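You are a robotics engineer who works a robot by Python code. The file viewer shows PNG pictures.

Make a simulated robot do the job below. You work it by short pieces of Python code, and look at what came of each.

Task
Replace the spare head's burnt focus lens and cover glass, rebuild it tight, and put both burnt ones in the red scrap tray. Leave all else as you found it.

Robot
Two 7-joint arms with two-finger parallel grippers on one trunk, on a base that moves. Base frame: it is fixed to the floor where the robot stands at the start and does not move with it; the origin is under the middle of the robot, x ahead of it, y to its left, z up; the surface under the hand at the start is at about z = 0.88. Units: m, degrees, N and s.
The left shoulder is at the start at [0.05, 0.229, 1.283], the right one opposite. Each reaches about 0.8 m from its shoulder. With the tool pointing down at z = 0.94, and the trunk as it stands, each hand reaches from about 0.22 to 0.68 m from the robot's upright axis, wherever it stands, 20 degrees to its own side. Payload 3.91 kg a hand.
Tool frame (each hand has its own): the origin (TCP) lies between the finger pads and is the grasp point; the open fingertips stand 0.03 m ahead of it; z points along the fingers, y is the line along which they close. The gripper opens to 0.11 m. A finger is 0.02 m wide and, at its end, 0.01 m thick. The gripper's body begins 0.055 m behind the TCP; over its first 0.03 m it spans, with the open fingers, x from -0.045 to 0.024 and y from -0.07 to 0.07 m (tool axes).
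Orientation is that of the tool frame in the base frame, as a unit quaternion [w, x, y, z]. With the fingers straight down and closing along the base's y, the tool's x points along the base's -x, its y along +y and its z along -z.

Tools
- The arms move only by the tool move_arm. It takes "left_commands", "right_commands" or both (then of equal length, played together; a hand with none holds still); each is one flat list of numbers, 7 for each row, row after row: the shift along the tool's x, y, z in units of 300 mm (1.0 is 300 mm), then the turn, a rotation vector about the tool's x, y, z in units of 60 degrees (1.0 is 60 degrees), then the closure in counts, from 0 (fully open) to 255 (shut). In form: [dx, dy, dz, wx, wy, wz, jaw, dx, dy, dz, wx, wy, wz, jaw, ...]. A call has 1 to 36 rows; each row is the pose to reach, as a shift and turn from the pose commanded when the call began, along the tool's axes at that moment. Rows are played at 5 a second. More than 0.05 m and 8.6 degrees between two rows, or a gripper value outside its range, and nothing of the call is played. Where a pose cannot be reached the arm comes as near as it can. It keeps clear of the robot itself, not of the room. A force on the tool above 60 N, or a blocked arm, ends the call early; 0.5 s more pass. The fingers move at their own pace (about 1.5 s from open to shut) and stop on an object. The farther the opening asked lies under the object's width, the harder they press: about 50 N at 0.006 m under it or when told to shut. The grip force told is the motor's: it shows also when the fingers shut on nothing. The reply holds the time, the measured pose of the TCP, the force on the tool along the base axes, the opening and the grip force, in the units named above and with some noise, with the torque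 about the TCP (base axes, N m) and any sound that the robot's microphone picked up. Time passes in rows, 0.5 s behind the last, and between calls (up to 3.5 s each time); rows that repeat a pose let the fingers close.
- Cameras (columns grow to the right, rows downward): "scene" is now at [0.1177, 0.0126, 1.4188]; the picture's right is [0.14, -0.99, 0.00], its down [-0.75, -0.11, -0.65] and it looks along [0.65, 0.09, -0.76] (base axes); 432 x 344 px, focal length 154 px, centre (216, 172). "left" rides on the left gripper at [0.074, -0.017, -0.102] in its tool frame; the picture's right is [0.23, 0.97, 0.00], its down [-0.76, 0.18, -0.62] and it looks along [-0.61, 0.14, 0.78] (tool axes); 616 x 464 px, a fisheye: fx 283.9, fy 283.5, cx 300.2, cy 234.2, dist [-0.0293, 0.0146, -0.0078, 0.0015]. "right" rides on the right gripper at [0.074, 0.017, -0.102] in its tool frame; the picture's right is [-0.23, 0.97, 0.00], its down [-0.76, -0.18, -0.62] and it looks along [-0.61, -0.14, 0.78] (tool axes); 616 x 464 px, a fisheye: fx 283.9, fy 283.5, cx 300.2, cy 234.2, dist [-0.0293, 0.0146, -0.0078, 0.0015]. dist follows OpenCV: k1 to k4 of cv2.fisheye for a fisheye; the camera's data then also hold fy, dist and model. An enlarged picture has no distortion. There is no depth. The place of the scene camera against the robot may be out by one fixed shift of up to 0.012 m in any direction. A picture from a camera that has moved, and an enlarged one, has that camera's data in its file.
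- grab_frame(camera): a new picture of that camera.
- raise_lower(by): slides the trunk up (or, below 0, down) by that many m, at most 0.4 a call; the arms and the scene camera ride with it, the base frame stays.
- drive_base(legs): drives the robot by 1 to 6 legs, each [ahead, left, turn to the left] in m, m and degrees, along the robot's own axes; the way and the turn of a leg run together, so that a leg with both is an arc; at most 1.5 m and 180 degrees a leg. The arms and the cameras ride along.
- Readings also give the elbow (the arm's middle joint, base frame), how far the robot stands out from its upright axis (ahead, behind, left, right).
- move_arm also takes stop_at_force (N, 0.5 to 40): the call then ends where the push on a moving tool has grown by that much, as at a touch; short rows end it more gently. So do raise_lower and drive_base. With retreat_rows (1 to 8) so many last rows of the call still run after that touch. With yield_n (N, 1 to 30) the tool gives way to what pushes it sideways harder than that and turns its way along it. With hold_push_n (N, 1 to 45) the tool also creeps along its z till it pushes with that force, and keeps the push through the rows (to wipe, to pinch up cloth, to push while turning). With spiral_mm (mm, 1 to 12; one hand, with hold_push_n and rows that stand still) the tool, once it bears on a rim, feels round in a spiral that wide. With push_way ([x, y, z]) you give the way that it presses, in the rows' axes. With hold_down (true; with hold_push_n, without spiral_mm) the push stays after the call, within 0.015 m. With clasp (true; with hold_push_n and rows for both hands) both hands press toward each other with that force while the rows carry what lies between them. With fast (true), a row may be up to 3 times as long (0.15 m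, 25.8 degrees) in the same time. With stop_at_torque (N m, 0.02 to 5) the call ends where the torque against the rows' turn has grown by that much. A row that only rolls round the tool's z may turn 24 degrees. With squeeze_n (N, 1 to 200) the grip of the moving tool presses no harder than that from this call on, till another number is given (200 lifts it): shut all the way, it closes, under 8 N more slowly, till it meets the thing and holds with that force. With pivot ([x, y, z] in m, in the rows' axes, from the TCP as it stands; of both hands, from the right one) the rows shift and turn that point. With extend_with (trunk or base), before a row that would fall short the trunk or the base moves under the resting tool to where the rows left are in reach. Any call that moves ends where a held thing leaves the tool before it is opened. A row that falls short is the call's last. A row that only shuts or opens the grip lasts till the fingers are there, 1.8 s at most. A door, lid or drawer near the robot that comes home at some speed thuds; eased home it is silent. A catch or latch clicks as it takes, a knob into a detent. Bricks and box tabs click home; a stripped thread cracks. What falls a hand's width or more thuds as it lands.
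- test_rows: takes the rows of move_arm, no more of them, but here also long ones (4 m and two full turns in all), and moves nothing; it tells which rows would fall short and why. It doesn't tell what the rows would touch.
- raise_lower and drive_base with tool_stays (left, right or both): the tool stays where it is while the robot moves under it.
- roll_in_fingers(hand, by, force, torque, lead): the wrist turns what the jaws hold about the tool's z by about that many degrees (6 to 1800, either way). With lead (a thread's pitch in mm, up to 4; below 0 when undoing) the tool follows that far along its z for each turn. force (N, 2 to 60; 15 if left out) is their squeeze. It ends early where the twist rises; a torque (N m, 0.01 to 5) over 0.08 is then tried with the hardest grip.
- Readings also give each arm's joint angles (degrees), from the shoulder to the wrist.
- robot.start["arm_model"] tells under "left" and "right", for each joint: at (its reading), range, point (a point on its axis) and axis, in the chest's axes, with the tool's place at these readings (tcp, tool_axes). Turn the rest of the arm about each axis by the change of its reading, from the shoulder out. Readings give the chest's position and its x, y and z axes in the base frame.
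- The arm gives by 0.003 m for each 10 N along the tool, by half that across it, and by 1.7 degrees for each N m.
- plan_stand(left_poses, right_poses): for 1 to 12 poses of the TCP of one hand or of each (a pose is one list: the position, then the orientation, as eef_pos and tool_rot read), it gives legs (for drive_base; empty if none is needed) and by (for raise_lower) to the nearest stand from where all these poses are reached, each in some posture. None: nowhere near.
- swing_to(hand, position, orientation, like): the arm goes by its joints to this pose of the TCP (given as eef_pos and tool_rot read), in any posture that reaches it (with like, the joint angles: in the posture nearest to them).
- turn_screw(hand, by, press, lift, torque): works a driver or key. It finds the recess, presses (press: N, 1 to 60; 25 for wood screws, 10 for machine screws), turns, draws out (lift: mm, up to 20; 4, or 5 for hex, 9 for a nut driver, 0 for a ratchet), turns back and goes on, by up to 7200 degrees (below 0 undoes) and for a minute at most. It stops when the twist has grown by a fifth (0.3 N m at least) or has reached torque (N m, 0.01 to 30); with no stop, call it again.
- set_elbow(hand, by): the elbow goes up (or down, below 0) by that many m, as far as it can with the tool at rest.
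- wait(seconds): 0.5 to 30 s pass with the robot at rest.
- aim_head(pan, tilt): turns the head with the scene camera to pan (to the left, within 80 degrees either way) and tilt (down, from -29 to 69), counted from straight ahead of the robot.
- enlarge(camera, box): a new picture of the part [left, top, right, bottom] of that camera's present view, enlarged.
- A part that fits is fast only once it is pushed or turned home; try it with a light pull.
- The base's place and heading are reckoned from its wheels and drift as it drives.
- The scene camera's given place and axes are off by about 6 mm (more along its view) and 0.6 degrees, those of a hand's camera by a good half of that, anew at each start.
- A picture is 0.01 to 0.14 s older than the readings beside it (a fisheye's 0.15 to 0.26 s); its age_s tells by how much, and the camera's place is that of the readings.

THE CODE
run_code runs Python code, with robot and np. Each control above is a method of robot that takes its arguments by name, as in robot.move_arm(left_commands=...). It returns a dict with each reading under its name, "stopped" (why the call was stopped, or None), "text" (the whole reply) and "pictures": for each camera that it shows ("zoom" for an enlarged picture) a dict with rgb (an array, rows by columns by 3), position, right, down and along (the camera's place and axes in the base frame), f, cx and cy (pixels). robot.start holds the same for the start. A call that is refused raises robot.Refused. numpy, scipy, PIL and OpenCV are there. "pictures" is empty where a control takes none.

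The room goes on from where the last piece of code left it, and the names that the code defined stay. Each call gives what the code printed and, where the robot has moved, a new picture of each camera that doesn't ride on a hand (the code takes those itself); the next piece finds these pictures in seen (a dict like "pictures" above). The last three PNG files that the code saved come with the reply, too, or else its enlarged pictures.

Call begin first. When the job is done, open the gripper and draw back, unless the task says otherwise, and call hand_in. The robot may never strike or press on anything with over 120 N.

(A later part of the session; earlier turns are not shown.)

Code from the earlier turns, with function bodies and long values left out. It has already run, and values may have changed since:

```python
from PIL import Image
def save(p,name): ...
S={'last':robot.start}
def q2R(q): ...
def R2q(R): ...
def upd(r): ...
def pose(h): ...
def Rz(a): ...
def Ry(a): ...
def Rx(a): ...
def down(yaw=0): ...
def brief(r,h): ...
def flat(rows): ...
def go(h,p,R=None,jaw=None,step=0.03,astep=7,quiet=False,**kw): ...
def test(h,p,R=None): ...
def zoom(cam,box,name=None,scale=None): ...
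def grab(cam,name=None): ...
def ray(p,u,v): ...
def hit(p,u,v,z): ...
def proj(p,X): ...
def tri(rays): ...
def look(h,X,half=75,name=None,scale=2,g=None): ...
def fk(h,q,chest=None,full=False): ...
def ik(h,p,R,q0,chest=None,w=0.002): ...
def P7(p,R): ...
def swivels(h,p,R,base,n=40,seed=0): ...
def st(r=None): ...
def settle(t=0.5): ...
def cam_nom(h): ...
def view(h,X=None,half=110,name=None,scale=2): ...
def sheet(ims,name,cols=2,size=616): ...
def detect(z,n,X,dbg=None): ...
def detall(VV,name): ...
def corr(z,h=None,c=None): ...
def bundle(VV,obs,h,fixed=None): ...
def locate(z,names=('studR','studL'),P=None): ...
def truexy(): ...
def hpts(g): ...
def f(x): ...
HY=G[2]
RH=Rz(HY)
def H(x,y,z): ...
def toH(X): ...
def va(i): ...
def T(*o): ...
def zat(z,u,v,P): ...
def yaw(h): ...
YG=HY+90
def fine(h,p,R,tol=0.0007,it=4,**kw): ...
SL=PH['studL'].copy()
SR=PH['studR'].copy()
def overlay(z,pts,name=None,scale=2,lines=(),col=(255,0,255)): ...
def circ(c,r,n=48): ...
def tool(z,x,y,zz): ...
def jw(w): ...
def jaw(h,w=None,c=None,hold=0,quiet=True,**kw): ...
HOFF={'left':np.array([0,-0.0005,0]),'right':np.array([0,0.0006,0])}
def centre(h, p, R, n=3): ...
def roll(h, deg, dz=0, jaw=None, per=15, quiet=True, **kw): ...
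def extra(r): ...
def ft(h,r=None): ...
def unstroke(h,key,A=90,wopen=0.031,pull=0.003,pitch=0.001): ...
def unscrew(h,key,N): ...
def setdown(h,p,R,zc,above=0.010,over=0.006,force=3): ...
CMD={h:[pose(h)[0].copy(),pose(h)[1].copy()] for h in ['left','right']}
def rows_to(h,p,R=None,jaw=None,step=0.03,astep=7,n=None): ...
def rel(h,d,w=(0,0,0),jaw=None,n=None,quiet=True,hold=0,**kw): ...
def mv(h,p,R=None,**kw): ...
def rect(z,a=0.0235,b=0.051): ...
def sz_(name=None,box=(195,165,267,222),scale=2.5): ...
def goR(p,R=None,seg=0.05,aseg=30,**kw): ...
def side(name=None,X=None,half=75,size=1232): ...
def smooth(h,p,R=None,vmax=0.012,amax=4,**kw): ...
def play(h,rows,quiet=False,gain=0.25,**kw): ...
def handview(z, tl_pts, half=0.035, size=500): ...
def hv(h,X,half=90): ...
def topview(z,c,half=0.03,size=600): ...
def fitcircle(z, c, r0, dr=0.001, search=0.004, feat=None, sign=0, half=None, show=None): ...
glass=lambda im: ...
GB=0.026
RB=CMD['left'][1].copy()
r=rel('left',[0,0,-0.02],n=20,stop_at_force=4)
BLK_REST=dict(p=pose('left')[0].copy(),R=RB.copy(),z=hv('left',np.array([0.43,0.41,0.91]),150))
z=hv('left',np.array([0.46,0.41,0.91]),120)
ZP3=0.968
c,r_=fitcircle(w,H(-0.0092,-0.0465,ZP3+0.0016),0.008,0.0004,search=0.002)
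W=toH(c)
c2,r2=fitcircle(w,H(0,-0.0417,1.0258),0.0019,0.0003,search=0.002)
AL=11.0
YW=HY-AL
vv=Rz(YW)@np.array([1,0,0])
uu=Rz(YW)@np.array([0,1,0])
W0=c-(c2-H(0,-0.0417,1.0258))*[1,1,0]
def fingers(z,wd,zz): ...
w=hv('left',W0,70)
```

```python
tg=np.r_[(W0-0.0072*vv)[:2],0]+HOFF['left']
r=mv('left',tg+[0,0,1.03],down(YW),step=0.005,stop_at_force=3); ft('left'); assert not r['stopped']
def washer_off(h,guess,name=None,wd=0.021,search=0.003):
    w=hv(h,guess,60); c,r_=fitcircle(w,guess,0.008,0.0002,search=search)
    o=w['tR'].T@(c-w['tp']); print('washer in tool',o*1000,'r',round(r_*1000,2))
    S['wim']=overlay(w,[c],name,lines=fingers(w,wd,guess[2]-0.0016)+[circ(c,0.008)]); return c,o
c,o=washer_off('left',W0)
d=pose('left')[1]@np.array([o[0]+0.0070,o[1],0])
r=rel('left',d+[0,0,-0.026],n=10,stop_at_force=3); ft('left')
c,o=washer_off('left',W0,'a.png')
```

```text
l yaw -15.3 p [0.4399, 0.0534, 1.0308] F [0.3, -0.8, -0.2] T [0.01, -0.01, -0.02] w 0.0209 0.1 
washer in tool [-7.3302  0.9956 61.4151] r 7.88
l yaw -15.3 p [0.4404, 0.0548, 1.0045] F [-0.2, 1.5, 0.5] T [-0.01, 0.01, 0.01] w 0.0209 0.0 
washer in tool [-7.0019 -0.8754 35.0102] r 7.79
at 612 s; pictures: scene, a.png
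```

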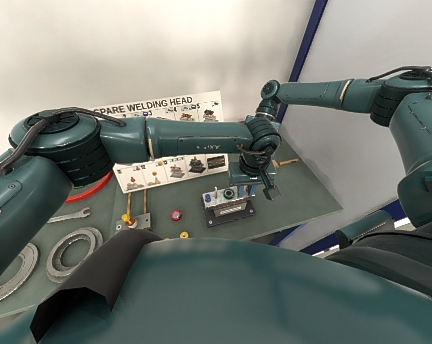

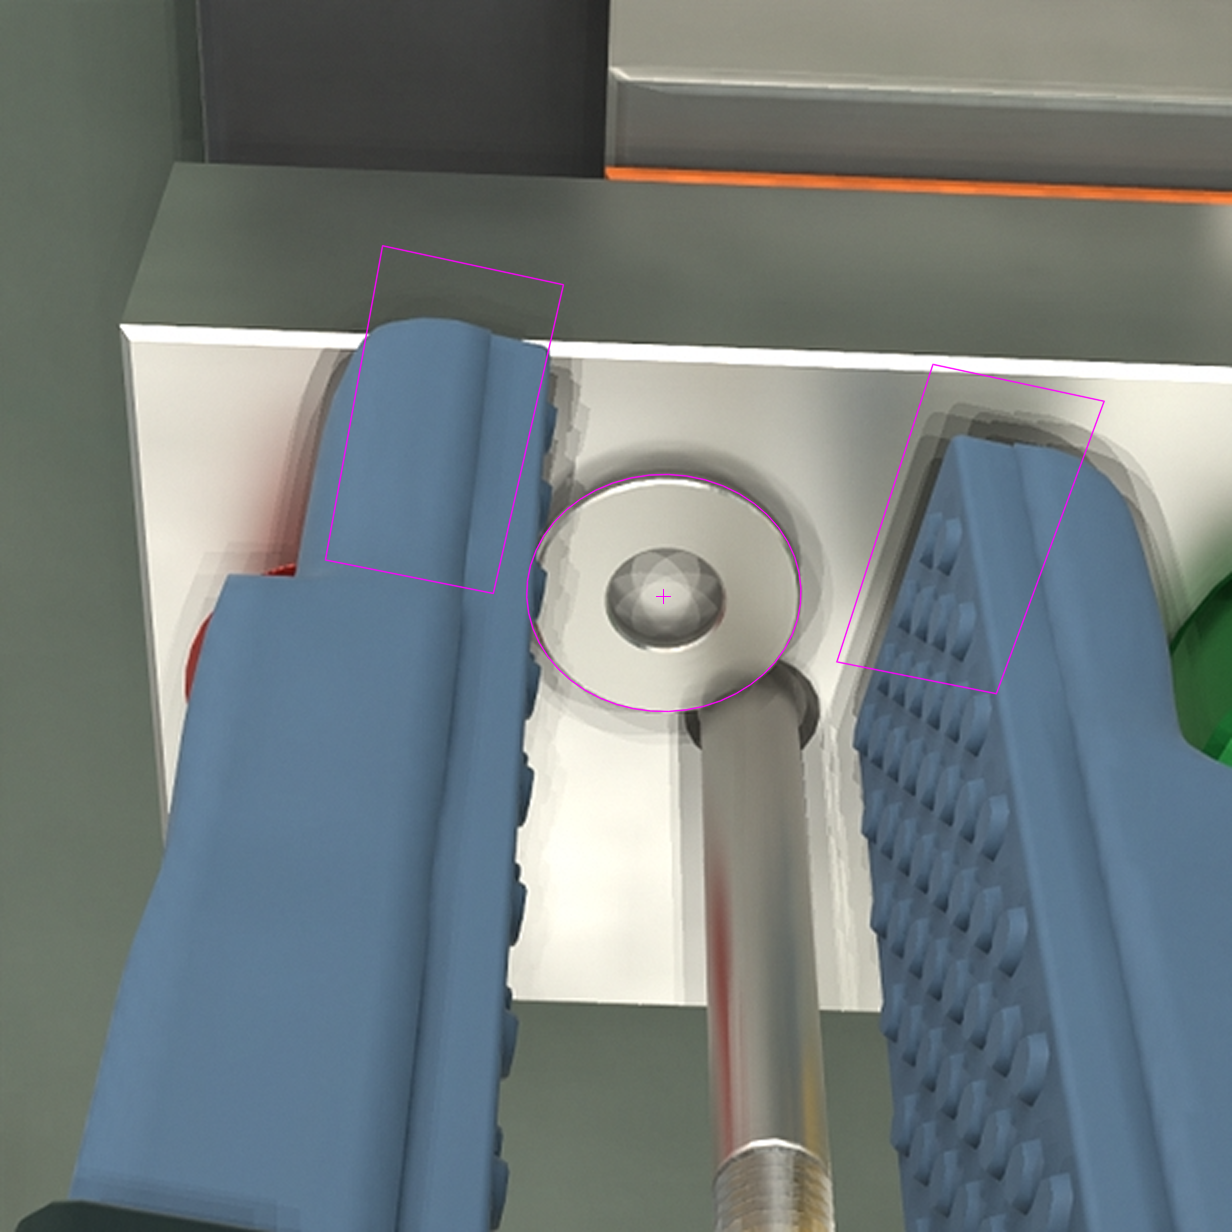

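```python
r=rel('left',-0.0005*uu+[0,0,-0.009],n=12,stop_at_force=2.5); ft('left'); assert r['stopped']
r=rel('left',[0,0,-0.0007],gain=0,hold=3); ft('left')
c,o=washer_off('left',W0); a=S['wim']
jaw('left',c=255,hold=4,squeeze_n=8); ft('left')
c,o=washer_off('left',W0,wd=S['last']['left_gripper_width']); b=S['wim']
sheet([a,b],'a.png',2,800)
```

```text
l yaw -15.3 p [0.4413, 0.0525, 0.9976] F [0.5, -0.7, 0.7] T [0.01, 0.01, 0.06] w 0.0209 0.0 stopped in row 12 (left hand): the force on the tool changed by as much as was asked; the commanded pose now lies on the row's line, as far along as the tool got
l yaw -15.3 p [0.4397, 0.0537, 0.9983] F [-1.3, 0.4, 3.1] T [-0.03, 0.06, -0.04] w 0.0209 0.0 
washer in tool [-7.2429  0.0863 28.6983] r 7.73
l yaw -15.6 p [0.4398, 0.0538, 0.9983] F [0.1, -1.1, 2.3] T [0.01, 0.04, 0.01] w 0.0144 10.2 
washer in tool [-7.0973  0.025  28.7   ] r 7.83
at 618 s; pictures: scene, a.png
```

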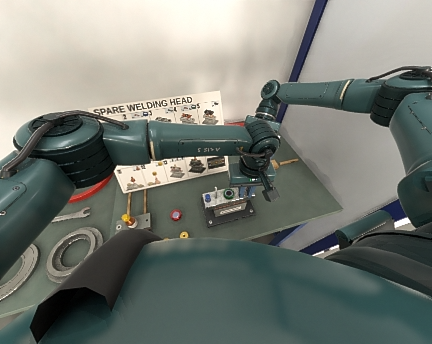

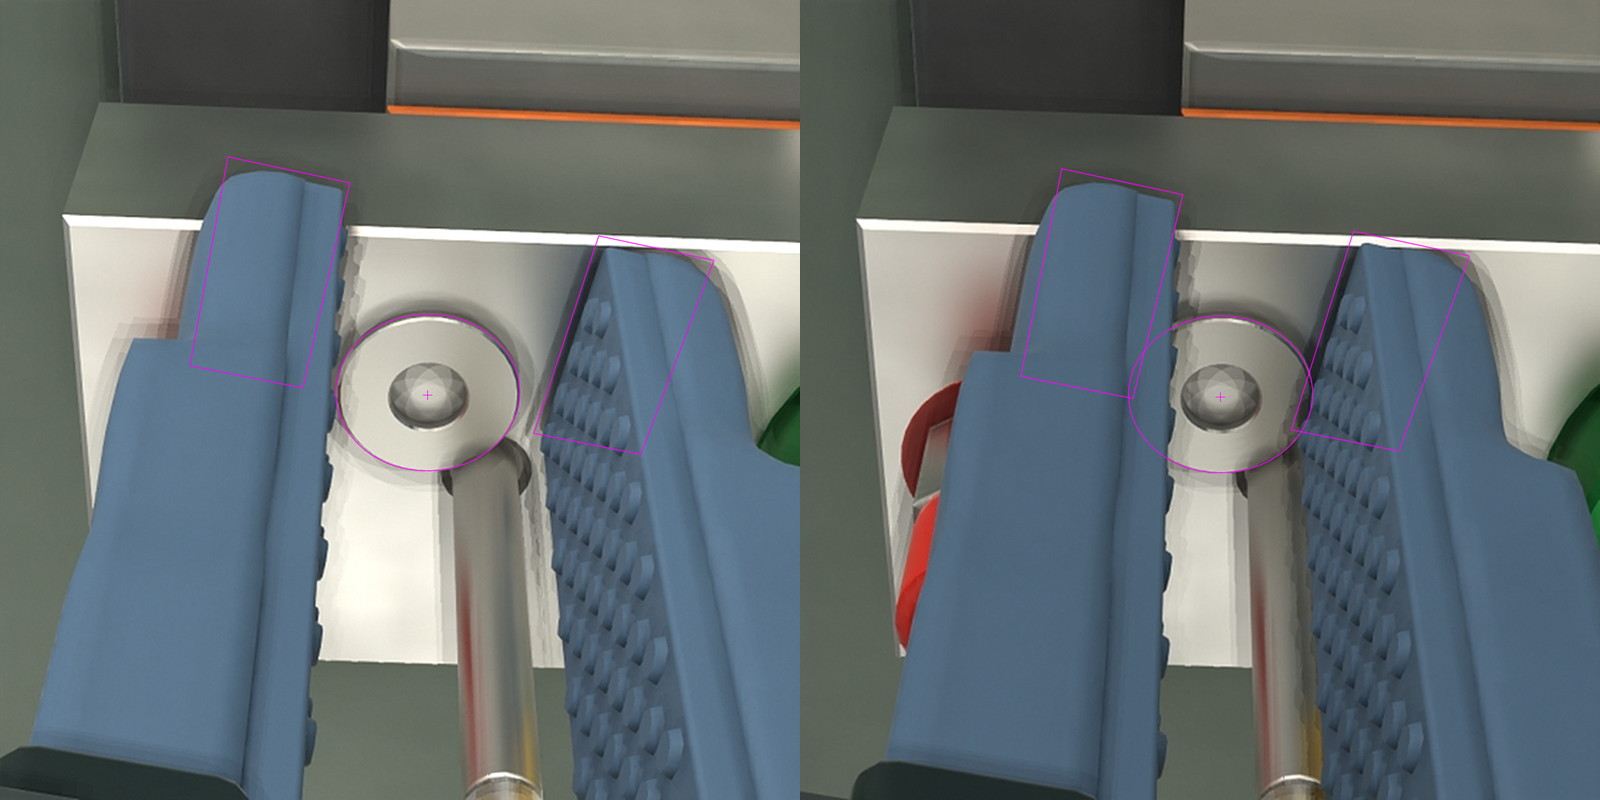

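```python
r=rel('left',RH@np.array([-0.005,0.0005,0.001]),n=5,gain=0); ft('left')
r=rel('left',RH@np.array([0,0.002,0.0]),n=3,gain=0); ft('left')
W1=W0+RH@np.array([-0.005,0.0025,0])
c,o=washer_off('left',W1,wd=0.015); a=S['wim']
jaw('left',0.021); ft('left')
r=rel('left',[0,0,0.003],gain=0)
c,o=washer_off('left',W1); b=S['wim']; print(toH(c)*1000)
sheet([a,b],'a.png',2,800)
```

```text
l yaw -15.7 p [0.4352, 0.0546, 1.0] F [0.8, -0.5, -0.5] T [0.0, 0.0, -0.03] w 0.0144 9.7 
l yaw -15.6 p [0.4346, 0.0565, 0.9984] F [-0.1, 1.0, -0.1] T [-0.02, -0.03, -0.01] w 0.0144 10.3 
washer in tool [-7.215   0.0833 28.8   ] r 7.89
l yaw -15.6 p [0.4348, 0.0566, 0.9984] F [-0.6, 0.1, 0.2] T [0.03, 0.02, -0.01] w 0.0211 0.3 
washer in tool [-5.529  -0.1494 31.5   ] r 7.71
[-14.831  -44.5023 969.6   ]
at 623 s; pictures: scene, a.png
```

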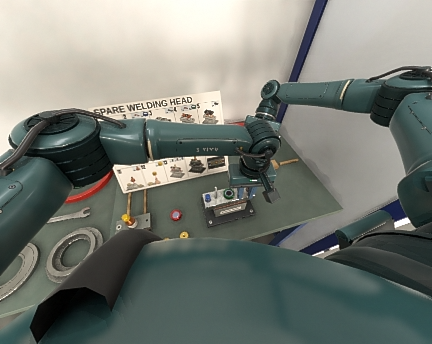

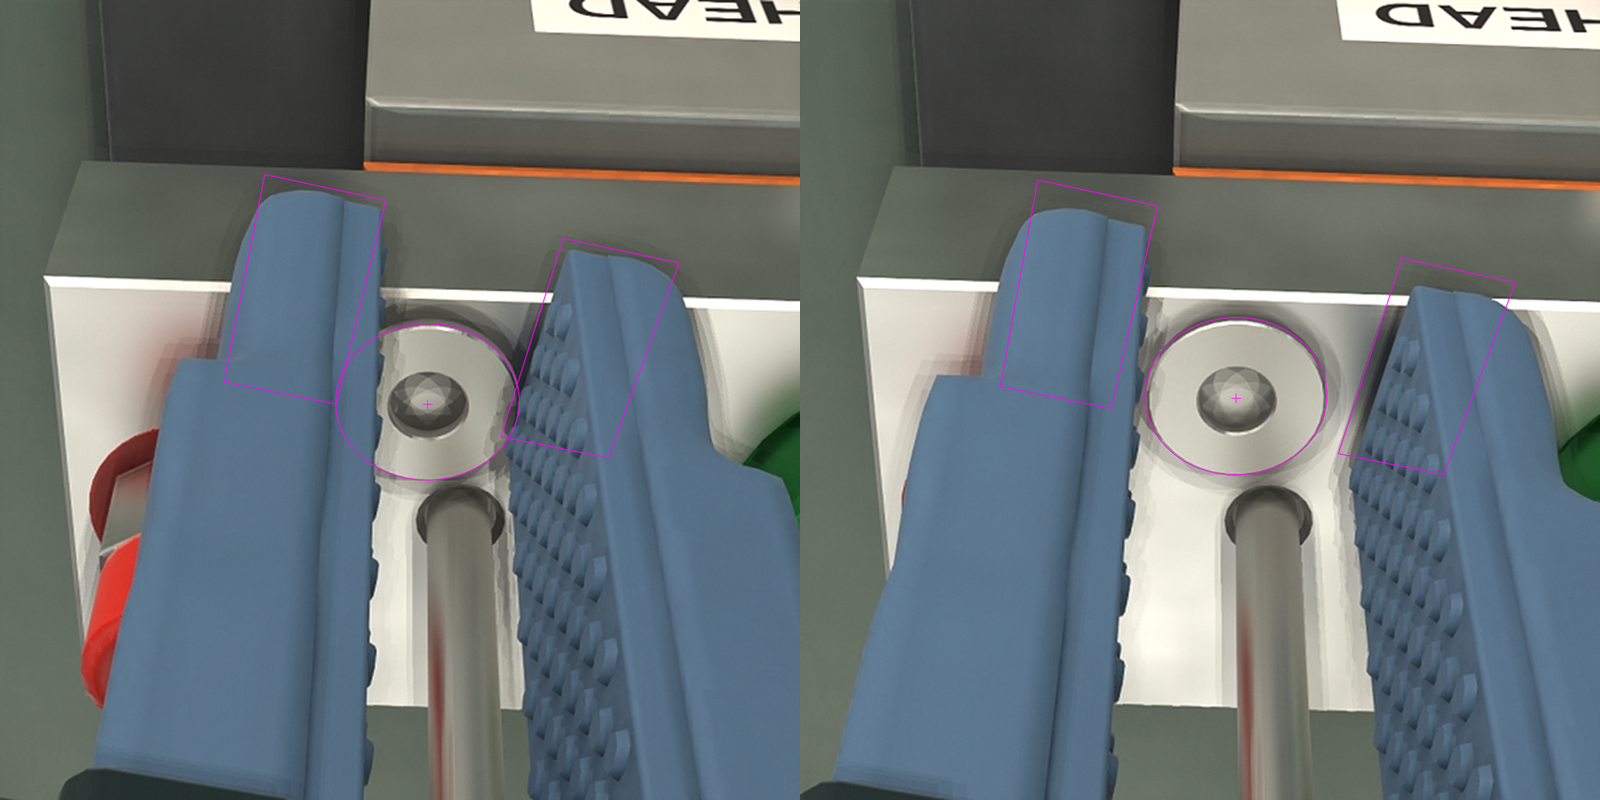

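```python
def pinch(h,guess,xoff=0.0,sq=6):
    c,o=washer_off(h,guess)
    d=pose(h)[1]@np.array([o[0]-xoff,o[1],0]); rel(h,d,n=2,gain=0,stop_at_force=3)
    r=rel(h,[0,0,-0.009],n=12,stop_at_force=2.5); ft(h); assert r['stopped']
    for i in range(3):
        r=rel(h,[0,0,-0.0007],gain=0,hold=3); ft(h)
        if r[h+'_ft_force'][2]>1.5: break
    c,o=washer_off(h,guess); a=S['wim']
    assert abs(o[1])<0.0022
    jaw(h,c=255,hold=5,squeeze_n=sq); ft(h)
    return a,o
a,o=pinch('left',c,-0.002)
r=rel('left',[0,0,0.005],n=4,gain=0,hold=2); ft('left')
p,R=pose('left'); c,o=washer_off('left',p+R@np.array([o[0],0,0.0284]),wd=0.015); b=S['wim']
sheet([a,b,side(X=H(0,-0.04,0.975),half=45)],'a.png',3,650)
```

```text
washer in tool [-5.5686  0.205  31.4   ] r 7.84
l yaw -15.6 p [0.4378, 0.0561, 0.9973] F [-0.5, 0.1, 0.4] T [0.0, 0.01, 0.0] w 0.0211 0.1 stopped in row 8 (left hand): the force on the tool changed by as much as was asked; the commanded pose now lies on the row's line, as far along as the tool got
l yaw -15.6 p [0.4379, 0.0561, 0.9973] F [0.2, 0.1, 0.3] T [-0.01, -0.04, 0.0] w 0.0211 0.1 
l yaw -15.6 p [0.4379, 0.0561, 0.9973] F [0.2, 0.8, 2.3] T [-0.01, -0.02, -0.03] w 0.0211 0.1 
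washer in tool [-3.0159 -0.4404 27.7   ] r 7.69
l yaw -15.6 p [0.4379, 0.0562, 0.9973] F [0.4, 0.3, 2.8] T [0.02, 0.02, 0.01] w 0.0142 10.3 
l yaw -15.6 p [0.4395, 0.0552, 1.0025] F [0.1, 0.4, -0.6] T [0.01, -0.01, 0.02] w 0.0142 9.3 
washer in tool [-3.7475  0.3381 28.3   ] r 7.9
at 633 s; pictures: scene, a.png
```

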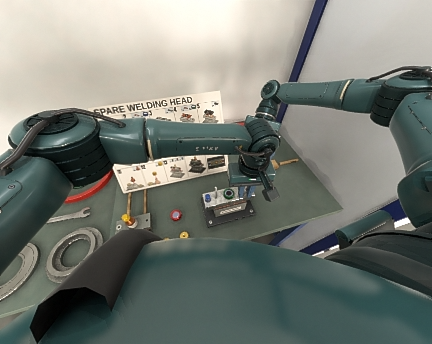

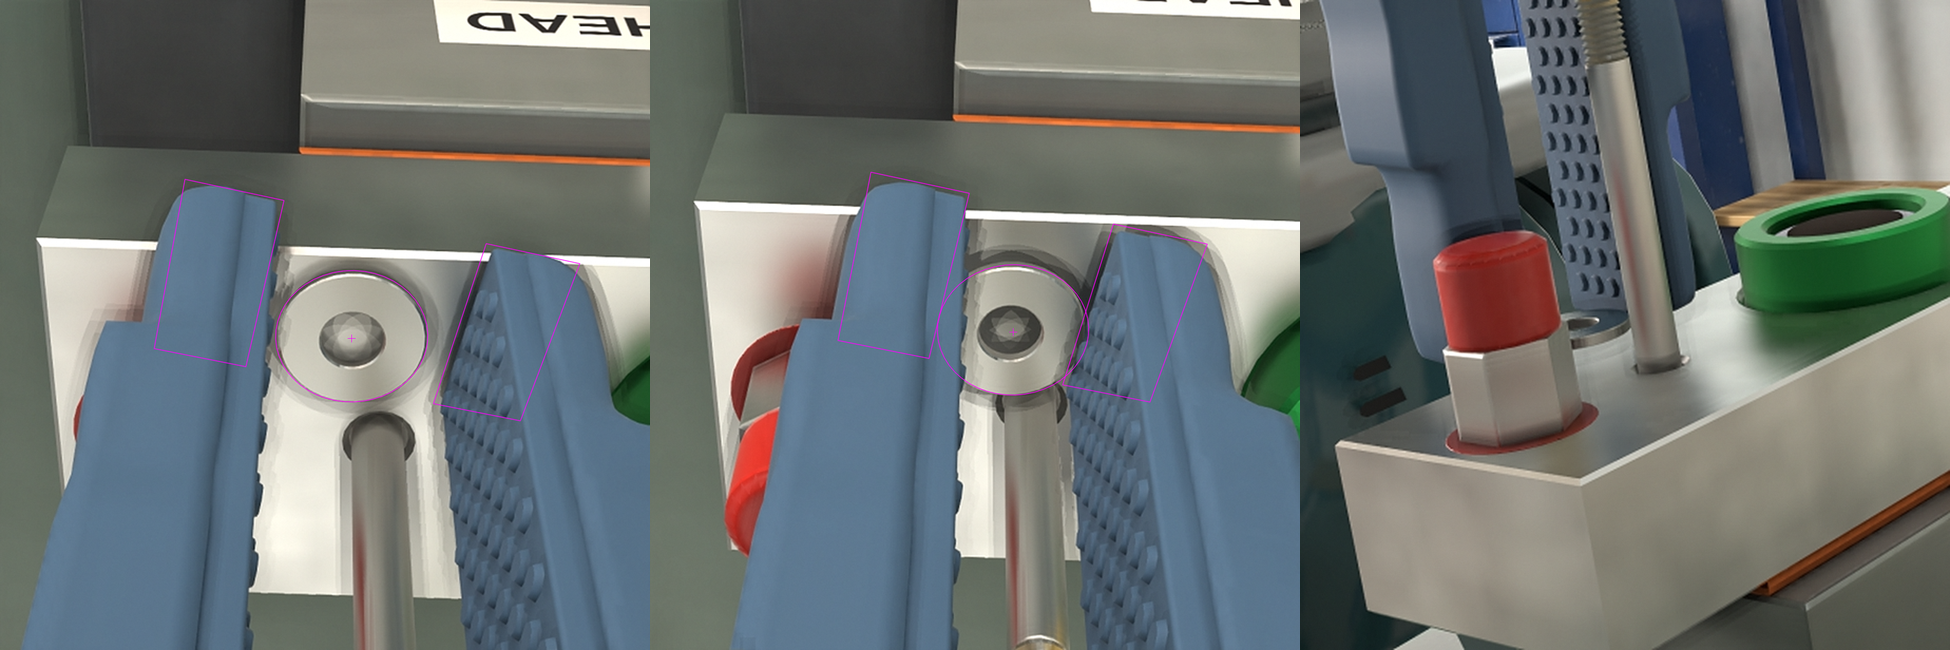

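```python
RW=CMD['left'][1].copy()
rel('left',-0.003*vv,n=2,gain=0)
r=rel('left',[0,0,0.068],n=17,stop_at_force=4); ft('left'); assert not r['stopped']
smooth('left',[0.47,0.20,1.07],RW,vmax=0.015); ft('left')
smooth('left',[0.54,0.245,1.0],RW,vmax=0.015)
smooth('left',[0.55,0.245,0.92],RW,vmax=0.015); ft('left')
r=rel('left',[0,0,-0.016],n=16,stop_at_force=2.5); ft('left'); assert r['stopped']
p,R=pose('left'); WASH=p+R@np.array([-0.0035,0,0.0284]); print(WASH)
jaw('left',0.024); rel('left',[0,0,0.02],n=4)
c,o=washer_off('left',WASH,'a.png'); WASH=c
rel('left',[0,0,0.10],n=5)
```

```text
l yaw -15.6 p [0.4363, 0.057, 1.0698] F [-0.4, 0.1, 1.0] T [0.03, 0.01, 0.02] w 0.0142 9.7 
l yaw -15.6 p [0.4711, 0.1991, 1.0704] F [0.6, -0.6, -0.2] T [0.0, -0.01, 0.0] w 0.0142 9.8 
l yaw -15.6 p [0.55, 0.2463, 0.9205] F [-0.2, -0.5, -0.3] T [-0.02, -0.02, 0.0] w 0.0142 9.9 
l yaw -15.6 p [0.5501, 0.2469, 0.9104] F [0.8, 0.0, 0.0] T [0.01, 0.01, -0.01] w 0.0142 9.9 stopped in row 12 (left hand): the force on the tool changed by as much as was asked; the commanded pose now lies on the row's line, as far along as the tool got
[0.5535 0.246  0.882 ]
washer in tool [-3.5025 -0.0755 47.1   ] r 7.75
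at 652 s; pictures: scene, a.png
```

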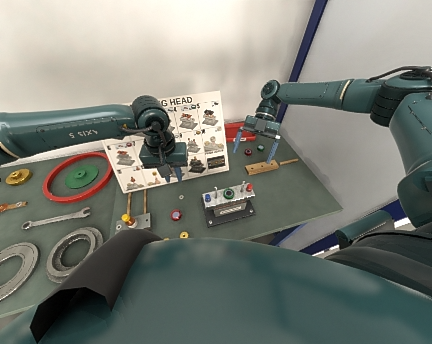

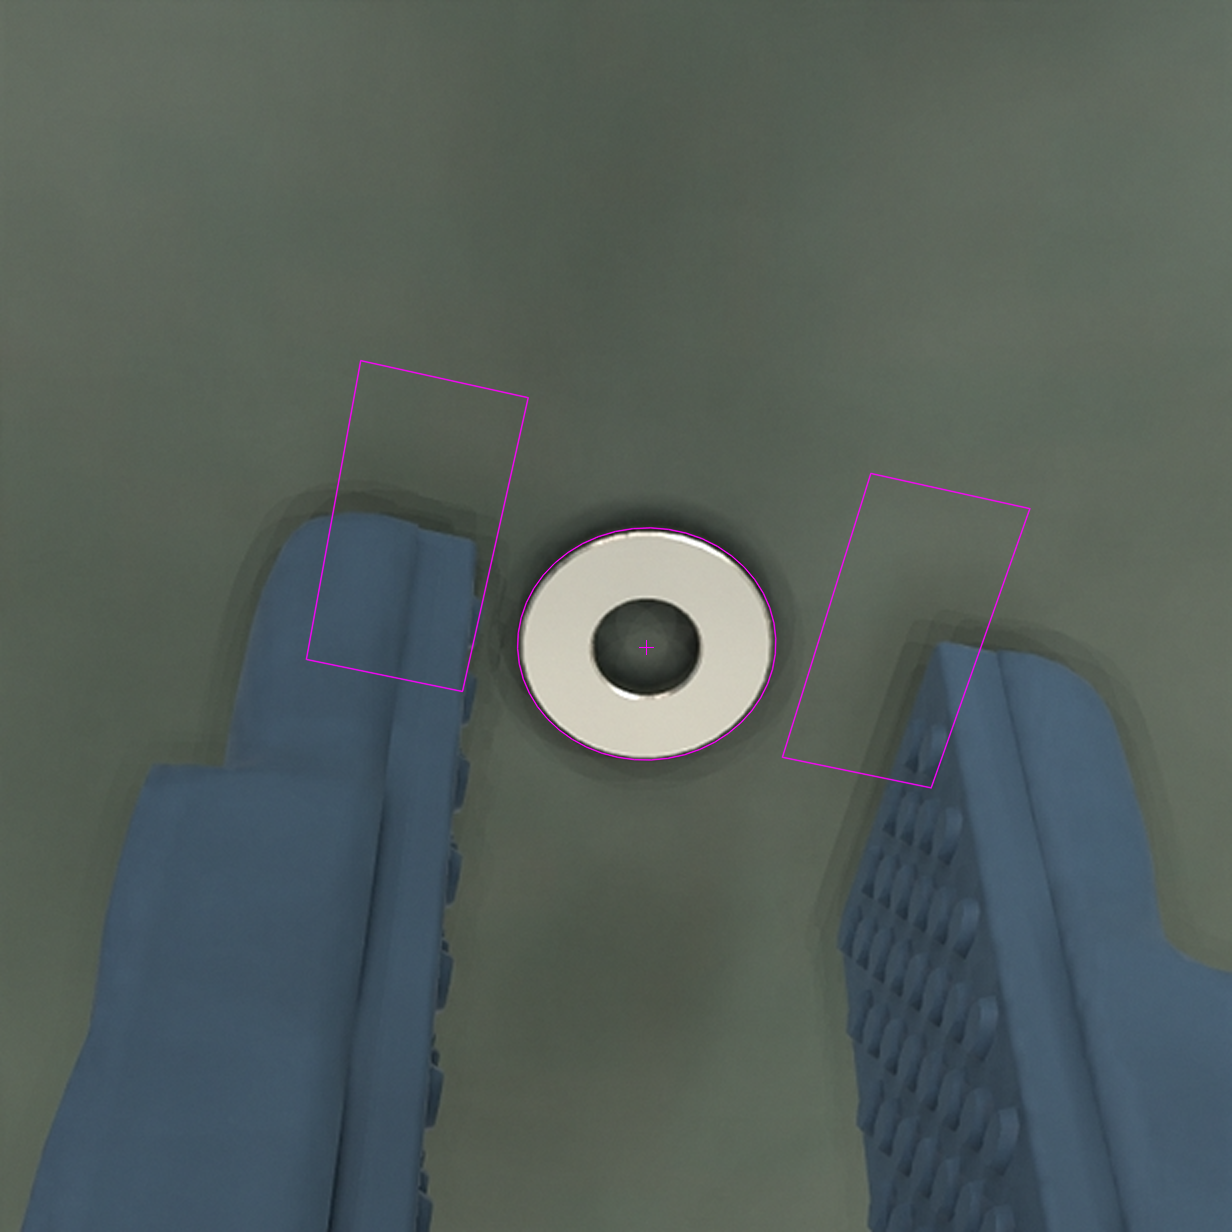

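```python
mv('left',[0.46,0.34,1.08],down(0)); jaw('left',0.1098,squeeze_n=200)
goR([0.60,-0.08,1.07],down(135)); goR([0.56,-0.05,1.09],down(YG)); jaw('right',0.043)
goR(H(0,0,1.085),down(YG))
ZG=ZP3+0.0105
def lens_off(h,guess,search=0.004):
    z=hv(h,guess,75); c,r_=fitcircle(z,guess,0.0116,0.0004,search=search,feat=glass,sign=1)
    o=z['tR'].T@(c-z['tp']); print('lens in tool',o*1000,'r',round(r_*1000,2)); S['lz']=z; return c,o
mv('right',H(0,0,1.03)+HOFF['right'],down(YG),step=0.01,stop_at_force=4)
c,o=lens_off('right',H(0,0,ZG-0.001)); a=S['lz']
r=rel('right',pose('right')[1]@np.array([o[0],o[1],0])+[0,0,ZP3+0.033-CMD['right'][0][2]],n=8,stop_at_force=4); ft('right'); assert not r['stopped']
c,o=lens_off('right',H(0,0,ZG-0.001))
sheet([a,S['lz'],S['fitim']],'a.png',3,650)
```

```text
R at [0.6006, -0.0793, 1.0693] elbow [0.35, -0.2367, 1.3033] [102.5, 60.4, -108.6, 97.6, 95.0, -81.8, -98.7]
R at [0.5601, -0.0498, 1.0905] elbow [0.3333, -0.2433, 1.308] [107.2, 63.0, -108.6, 109.1, 96.1, -84.7, -40.4]
R at [0.4595, 0.0994, 1.0862] elbow [0.3986, -0.1931, 1.3272] [107.4, 47.2, -106.6, 131.3, 96.3, -79.4, -2.9]
lens in tool [ 2.1808  0.9304 51.8875] r 11.36
r yaw 85.1 p [0.4593, 0.0982, 1.0] F [-1.2, 0.4, -0.1] T [0.03, -0.01, 0.01] w 0.0439 0.1 
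lens in tool [ 0.9201  0.3274 22.595 ] r 11.23
at 672 s; pictures: scene, a.png
```

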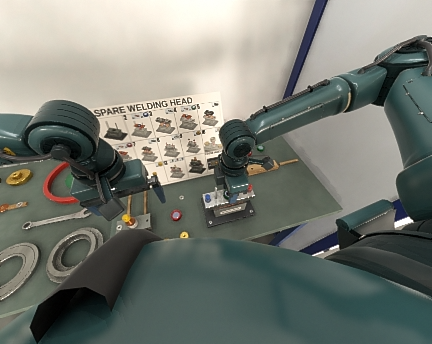

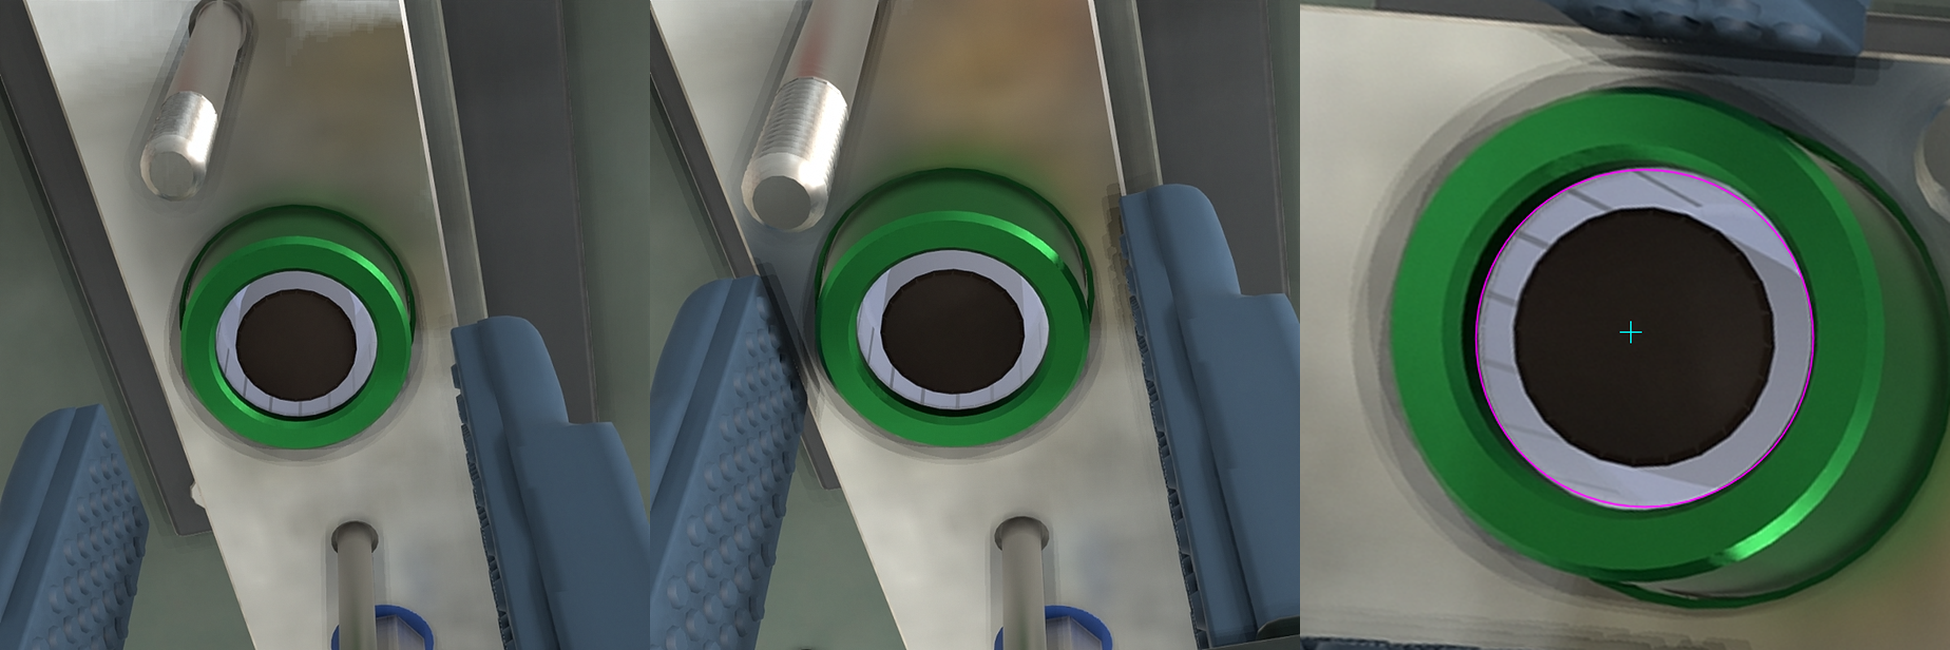

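```python
jaw('right',c=255,hold=2,squeeze_n=30); ft('right')
c,o=lens_off('right',H(0,0,ZG-0.001)); REF_G=dict(z=S['lz'],o=o,p=pose('right')[0].copy(),cmd=CMD['right'][0].copy())
r=rel('right',[0,0,0.012],n=8,stop_at_force=8); ft('right'); assert not r['stopped']
mv('right',H(0,0,1.075),down(YG),step=0.01)
z=hv('right',H(0,0,ZP3),60); a=Image.fromarray(topview(z,H(0,0,ZP3),0.03))
goR([0.52,0.03,1.075],down(YG)); goR([0.57,-0.05,1.04],down(40)); goR([0.635,-0.13,0.97],down(HY))
z2=hv('right',[0.66,-0.13,0.89],150)
sheet([z,a,z2],'a.png',3,650)
```

```text
r yaw 85.6 p [0.4594, 0.098, 1.0001] F [-0.9, 0.4, 0.9] T [0.01, -0.02, 0.01] w 0.0326 29.6 
lens in tool [ 0.9408  0.6267 22.5937] r 11.23
r yaw 85.6 p [0.4594, 0.0966, 1.0138] F [0.0, 0.3, -0.1] T [0.01, 0.01, -0.02] w 0.0326 29.0 
R at [0.5212, 0.0296, 1.076] elbow [0.3632, -0.2223, 1.3153] [106.7, 55.7, -109.8, 119.8, 95.4, -80.5, -22.9]
R at [0.5704, -0.0508, 1.039] elbow [0.3487, -0.2403, 1.294] [102.5, 61.0, -112.5, 106.2, 92.8, -77.3, 4.2]
R at [0.6356, -0.1289, 0.9693] elbow [0.3721, -0.2248, 1.2715] [92.1, 55.6, -114.1, 80.3, 95.4, -68.3, 28.5]
at 686 s; pictures: scene, a.png
```

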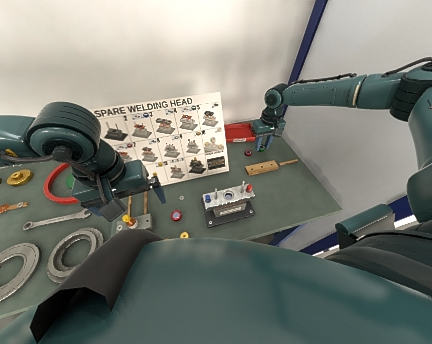

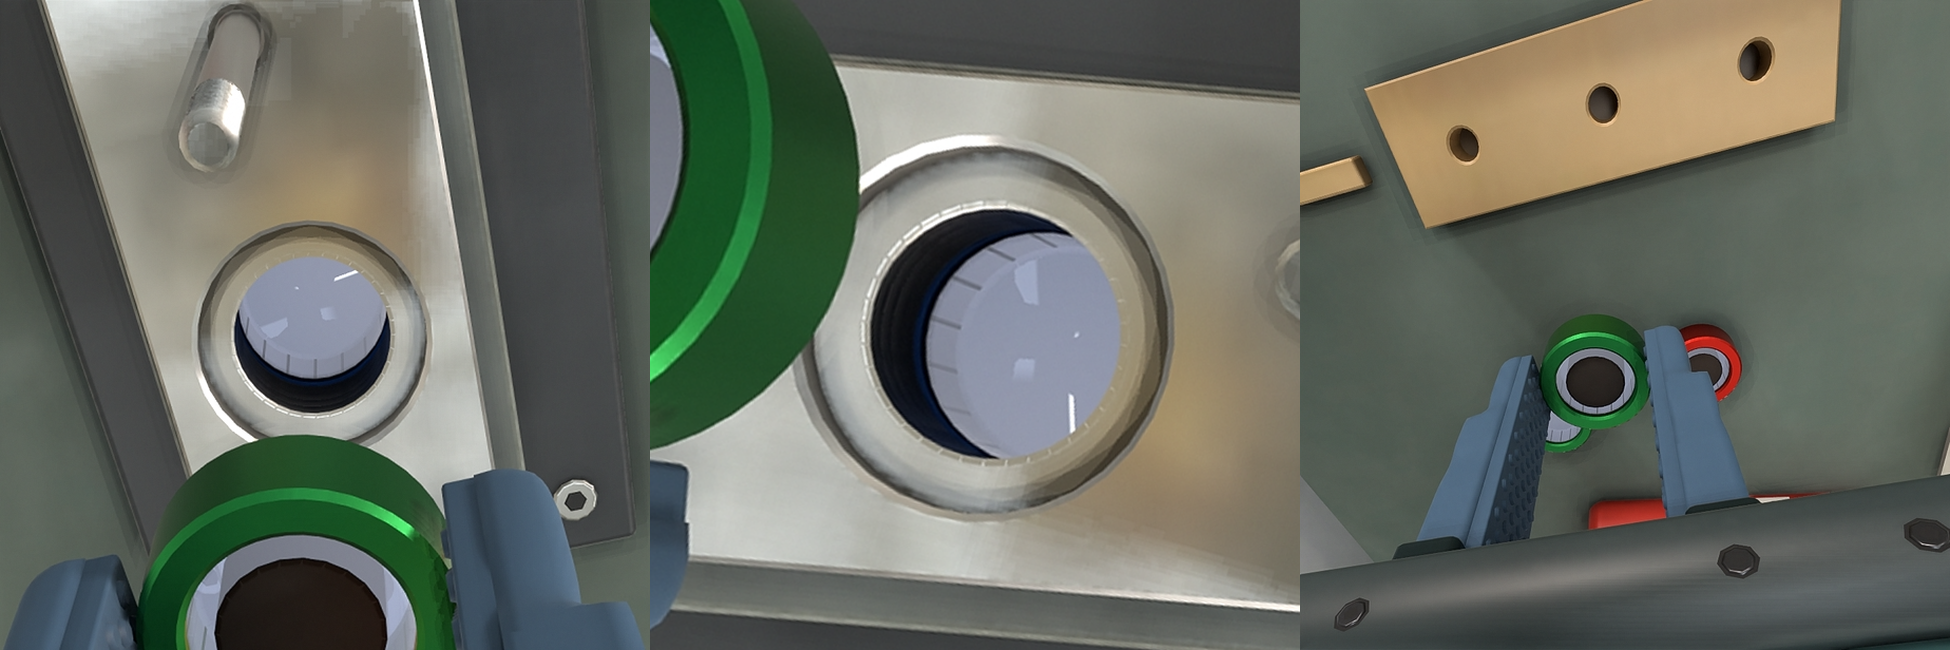

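```python
r=setdown('right',[0.628,-0.13],down(HY),0.916,above=0.012,over=0.008); assert r['stopped']
OLDGREEN=pose('right')[0].copy()
jaw('right',0.044); rel('right',[0,0,0.04],n=4)
goR([0.679,-0.163,0.955],down(HY))
c,o=lens_off('right',np.array([0.679,-0.163,0.894]),search=0.005); a=S['lz']
r=rel('right',pose('right')[1]@np.array([o[0],o[1],0])+[0,0,0.918-CMD['right'][0][2]],n=8,stop_at_force=4); ft('right'); assert not r['stopped']
c,o=lens_off('right',c)
sheet([a,S['lz'],REF_G['z']],'a.png',3,650)
```

```text
r yaw -4.5 p [0.6286, -0.1296, 0.9177] F [-0.5, 0.0, -0.1] T [-0.04, 0.0, 0.01] w 0.0326 29.5 stopped in row 13 (right hand): the force on the tool changed by as much as was asked; the commanded pose now lies on the row's line, as far along as the tool got
R at [0.6789, -0.1626, 0.9561] elbow [0.3986, -0.2028, 1.2493] [85.7, 49.1, -108.8, 61.4, 98.3, -69.1, 16.3]
lens in tool [-0.7473 -0.8025 61.2054] r 11.4
r yaw -4.7 p [0.6777, -0.1645, 0.9172] F [-0.4, -0.9, -0.4] T [-0.01, 0.02, 0.0] w 0.0445 0.0 
lens in tool [ 0.0569  0.9185 23.6003] r 11.21
at 697 s; pictures: scene, a.png
```

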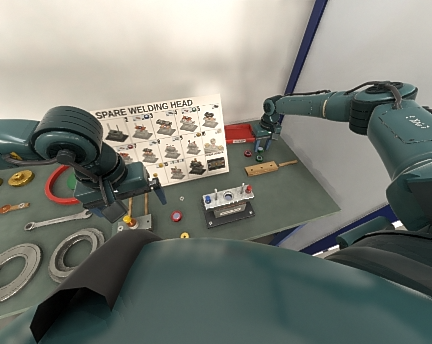

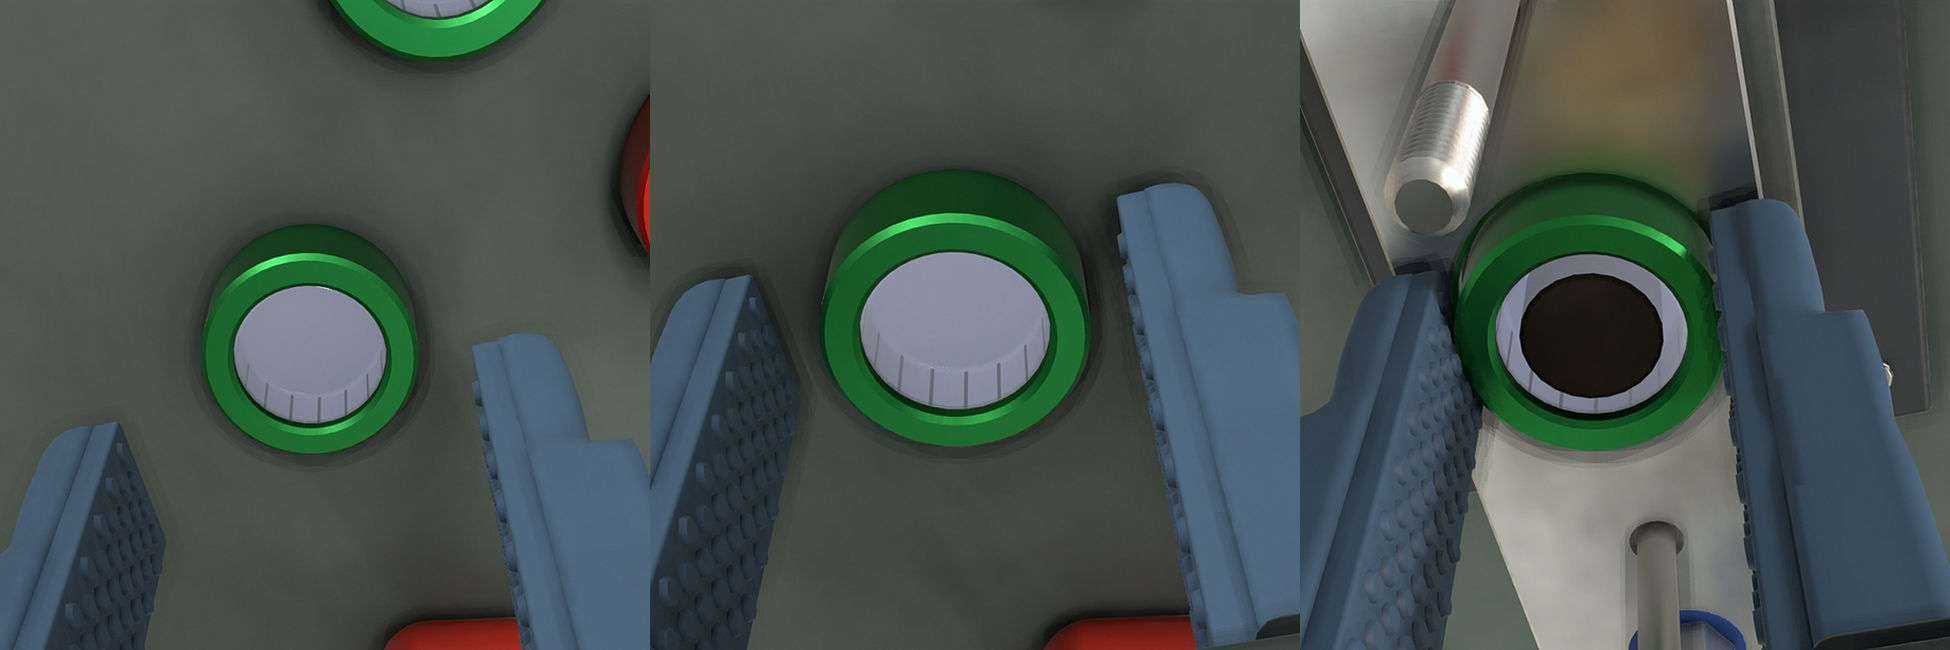

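```python
rel('right',pose('right')[1]@np.array([0,0.0006,0])+[0,0,0.0008],gain=0)
jaw('right',c=255,hold=2,squeeze_n=30); ft('right')
c,oN=lens_off('right',c); zN=pose('right')[0][2]
rel('right',[0,0,0.045],n=5)
goR([0.62,-0.11,1.0],down(HY)); goR([0.57,-0.05,1.04],down(40)); goR([0.52,0.03,1.075],down(YG)); goR(H(0,0,1.075),down(YG))
def seat_off(h,zs,r0=0.0177):
    z=hv(h,H(0,0,zs),90); c,r_=fitcircle(z,H(0,0,zs),r0,0.0004,search=0.004)
    print('seat',toH(c)*1000,'r',round(r_*1000,2),'from tcp',(c-z['tp'])*1000); return c,z
c,z=seat_off('right',ZP3); a=S['fitim']
def studs(h,which='R',half=70):
    X=SR if which=='R' else SL
    z=hv(h,X,half); c,r_=fitcircle(z,X,0.002,0.0002,search=0.0032); print('stud',which,(c-X)*1000,round(r_*1000,2)); return c,z
cs,z=studs('right'); b=S['fitim']
mv('right',H(0,0,1.012)+(cs-SR),down(YG),step=0.01,stop_at_force=4); ft('right')
cs,z=studs('right'); d=S['fitim']
p,R=pose('right'); c,o=lens_off('right',p+R@oN); print('lens - seat',(c-(H(0,0,0)+(cs-SR)))[:2]*1000)
sheet([a,b,d,S['lz']],'a.png',4,500)
```

```text
r yaw -4.7 p [0.6792, -0.1638, 0.9181] F [-0.5, 0.5, 0.1] T [0.0, 0.02, 0.01] w 0.0326 28.9 
lens in tool [-0.0016  0.6181 24.1006] r 11.25
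R at [0.6188, -0.1119, 0.9989] elbow [0.3607, -0.2336, 1.2777] [91.4, 58.8, -108.7, 88.0, 91.4, -72.5, 34.0]
R at [0.5708, -0.0498, 1.0413] elbow [0.3488, -0.2431, 1.2972] [94.7, 61.4, -105.9, 105.7, 89.0, -78.1, 4.4]
R at [0.5209, 0.0304, 1.0743] elbow [0.3724, -0.2272, 1.3059] [98.0, 56.5, -103.6, 119.9, 90.1, -81.8, -22.1]
R at [0.459, 0.0976, 1.0753] elbow [0.4052, -0.1939, 1.3116] [97.9, 47.5, -103.1, 130.8, 89.4, -81.2, -2.2]
seat [ -0.2547  -1.7376 968.    ] r 17.07 from tcp [   0.1917   -0.6964 -107.2   ]
stud R [-3.3537 -3.0501  0.    ] 1.7
r yaw 85.2 p [0.4552, 0.0967, 1.012] F [-1.0, 0.3, 0.4] T [0.02, -0.01, 0.0] w 0.0326 28.7 
stud R [-1.4122 -0.4627  0.    ] 2.11
lens in tool [-0.0929  0.6957 24.2005] r 11.24
lens - seat [-4.0316 -1.367 ]
at 715 s; pictures: scene, a.png
```

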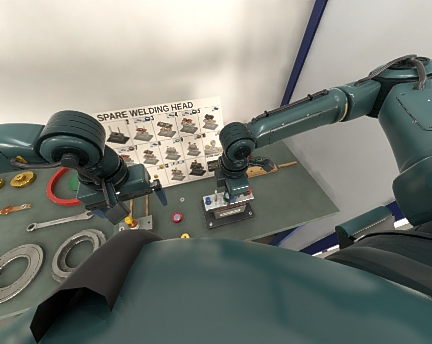

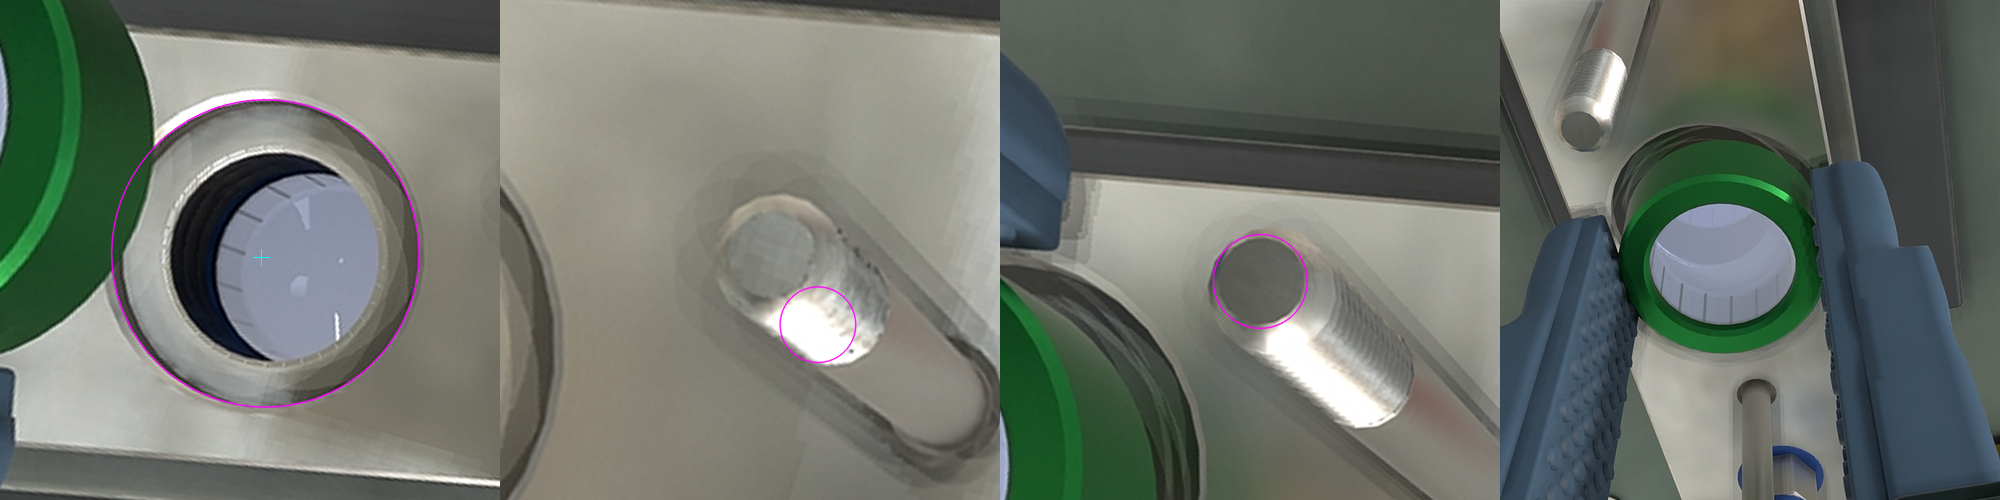

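```python
zr=REF_G['z']; cr,_=fitcircle(zr,SR,0.002,0.0002,search=0.0032); a=S['fitim']
cl=zr['tp']+zr['tR']@REF_G['o']; bias=(cl-(H(0,0,0)+(cr-SR)))*[1,1,0]; print('bias',bias*1000)
rel('right',[0.0040,0.0014,-0.002],n=3,gain=0)
cs,z=studs('right'); d=S['fitim']
p,R=pose('right'); e=(p+R@oN-(H(0,0,0)+(cs-SR)))*[1,1,0]; print('lens - seat',e*1000,p)
c,o=lens_off('right',p+R@oN)
sheet([a,d,S['lz']],'a.png',3,600)
```

```text
bias [2.3033 0.1026 0.    ]
stud R [-3.5698 -1.946   0.    ] 1.11
lens - seat [2.8961 0.8191 0.    ] [0.46   0.0975 1.01  ]
lens in tool [-0.0472  0.7126 24.1007] r 11.23
at 717 s; pictures: scene, a.png
```

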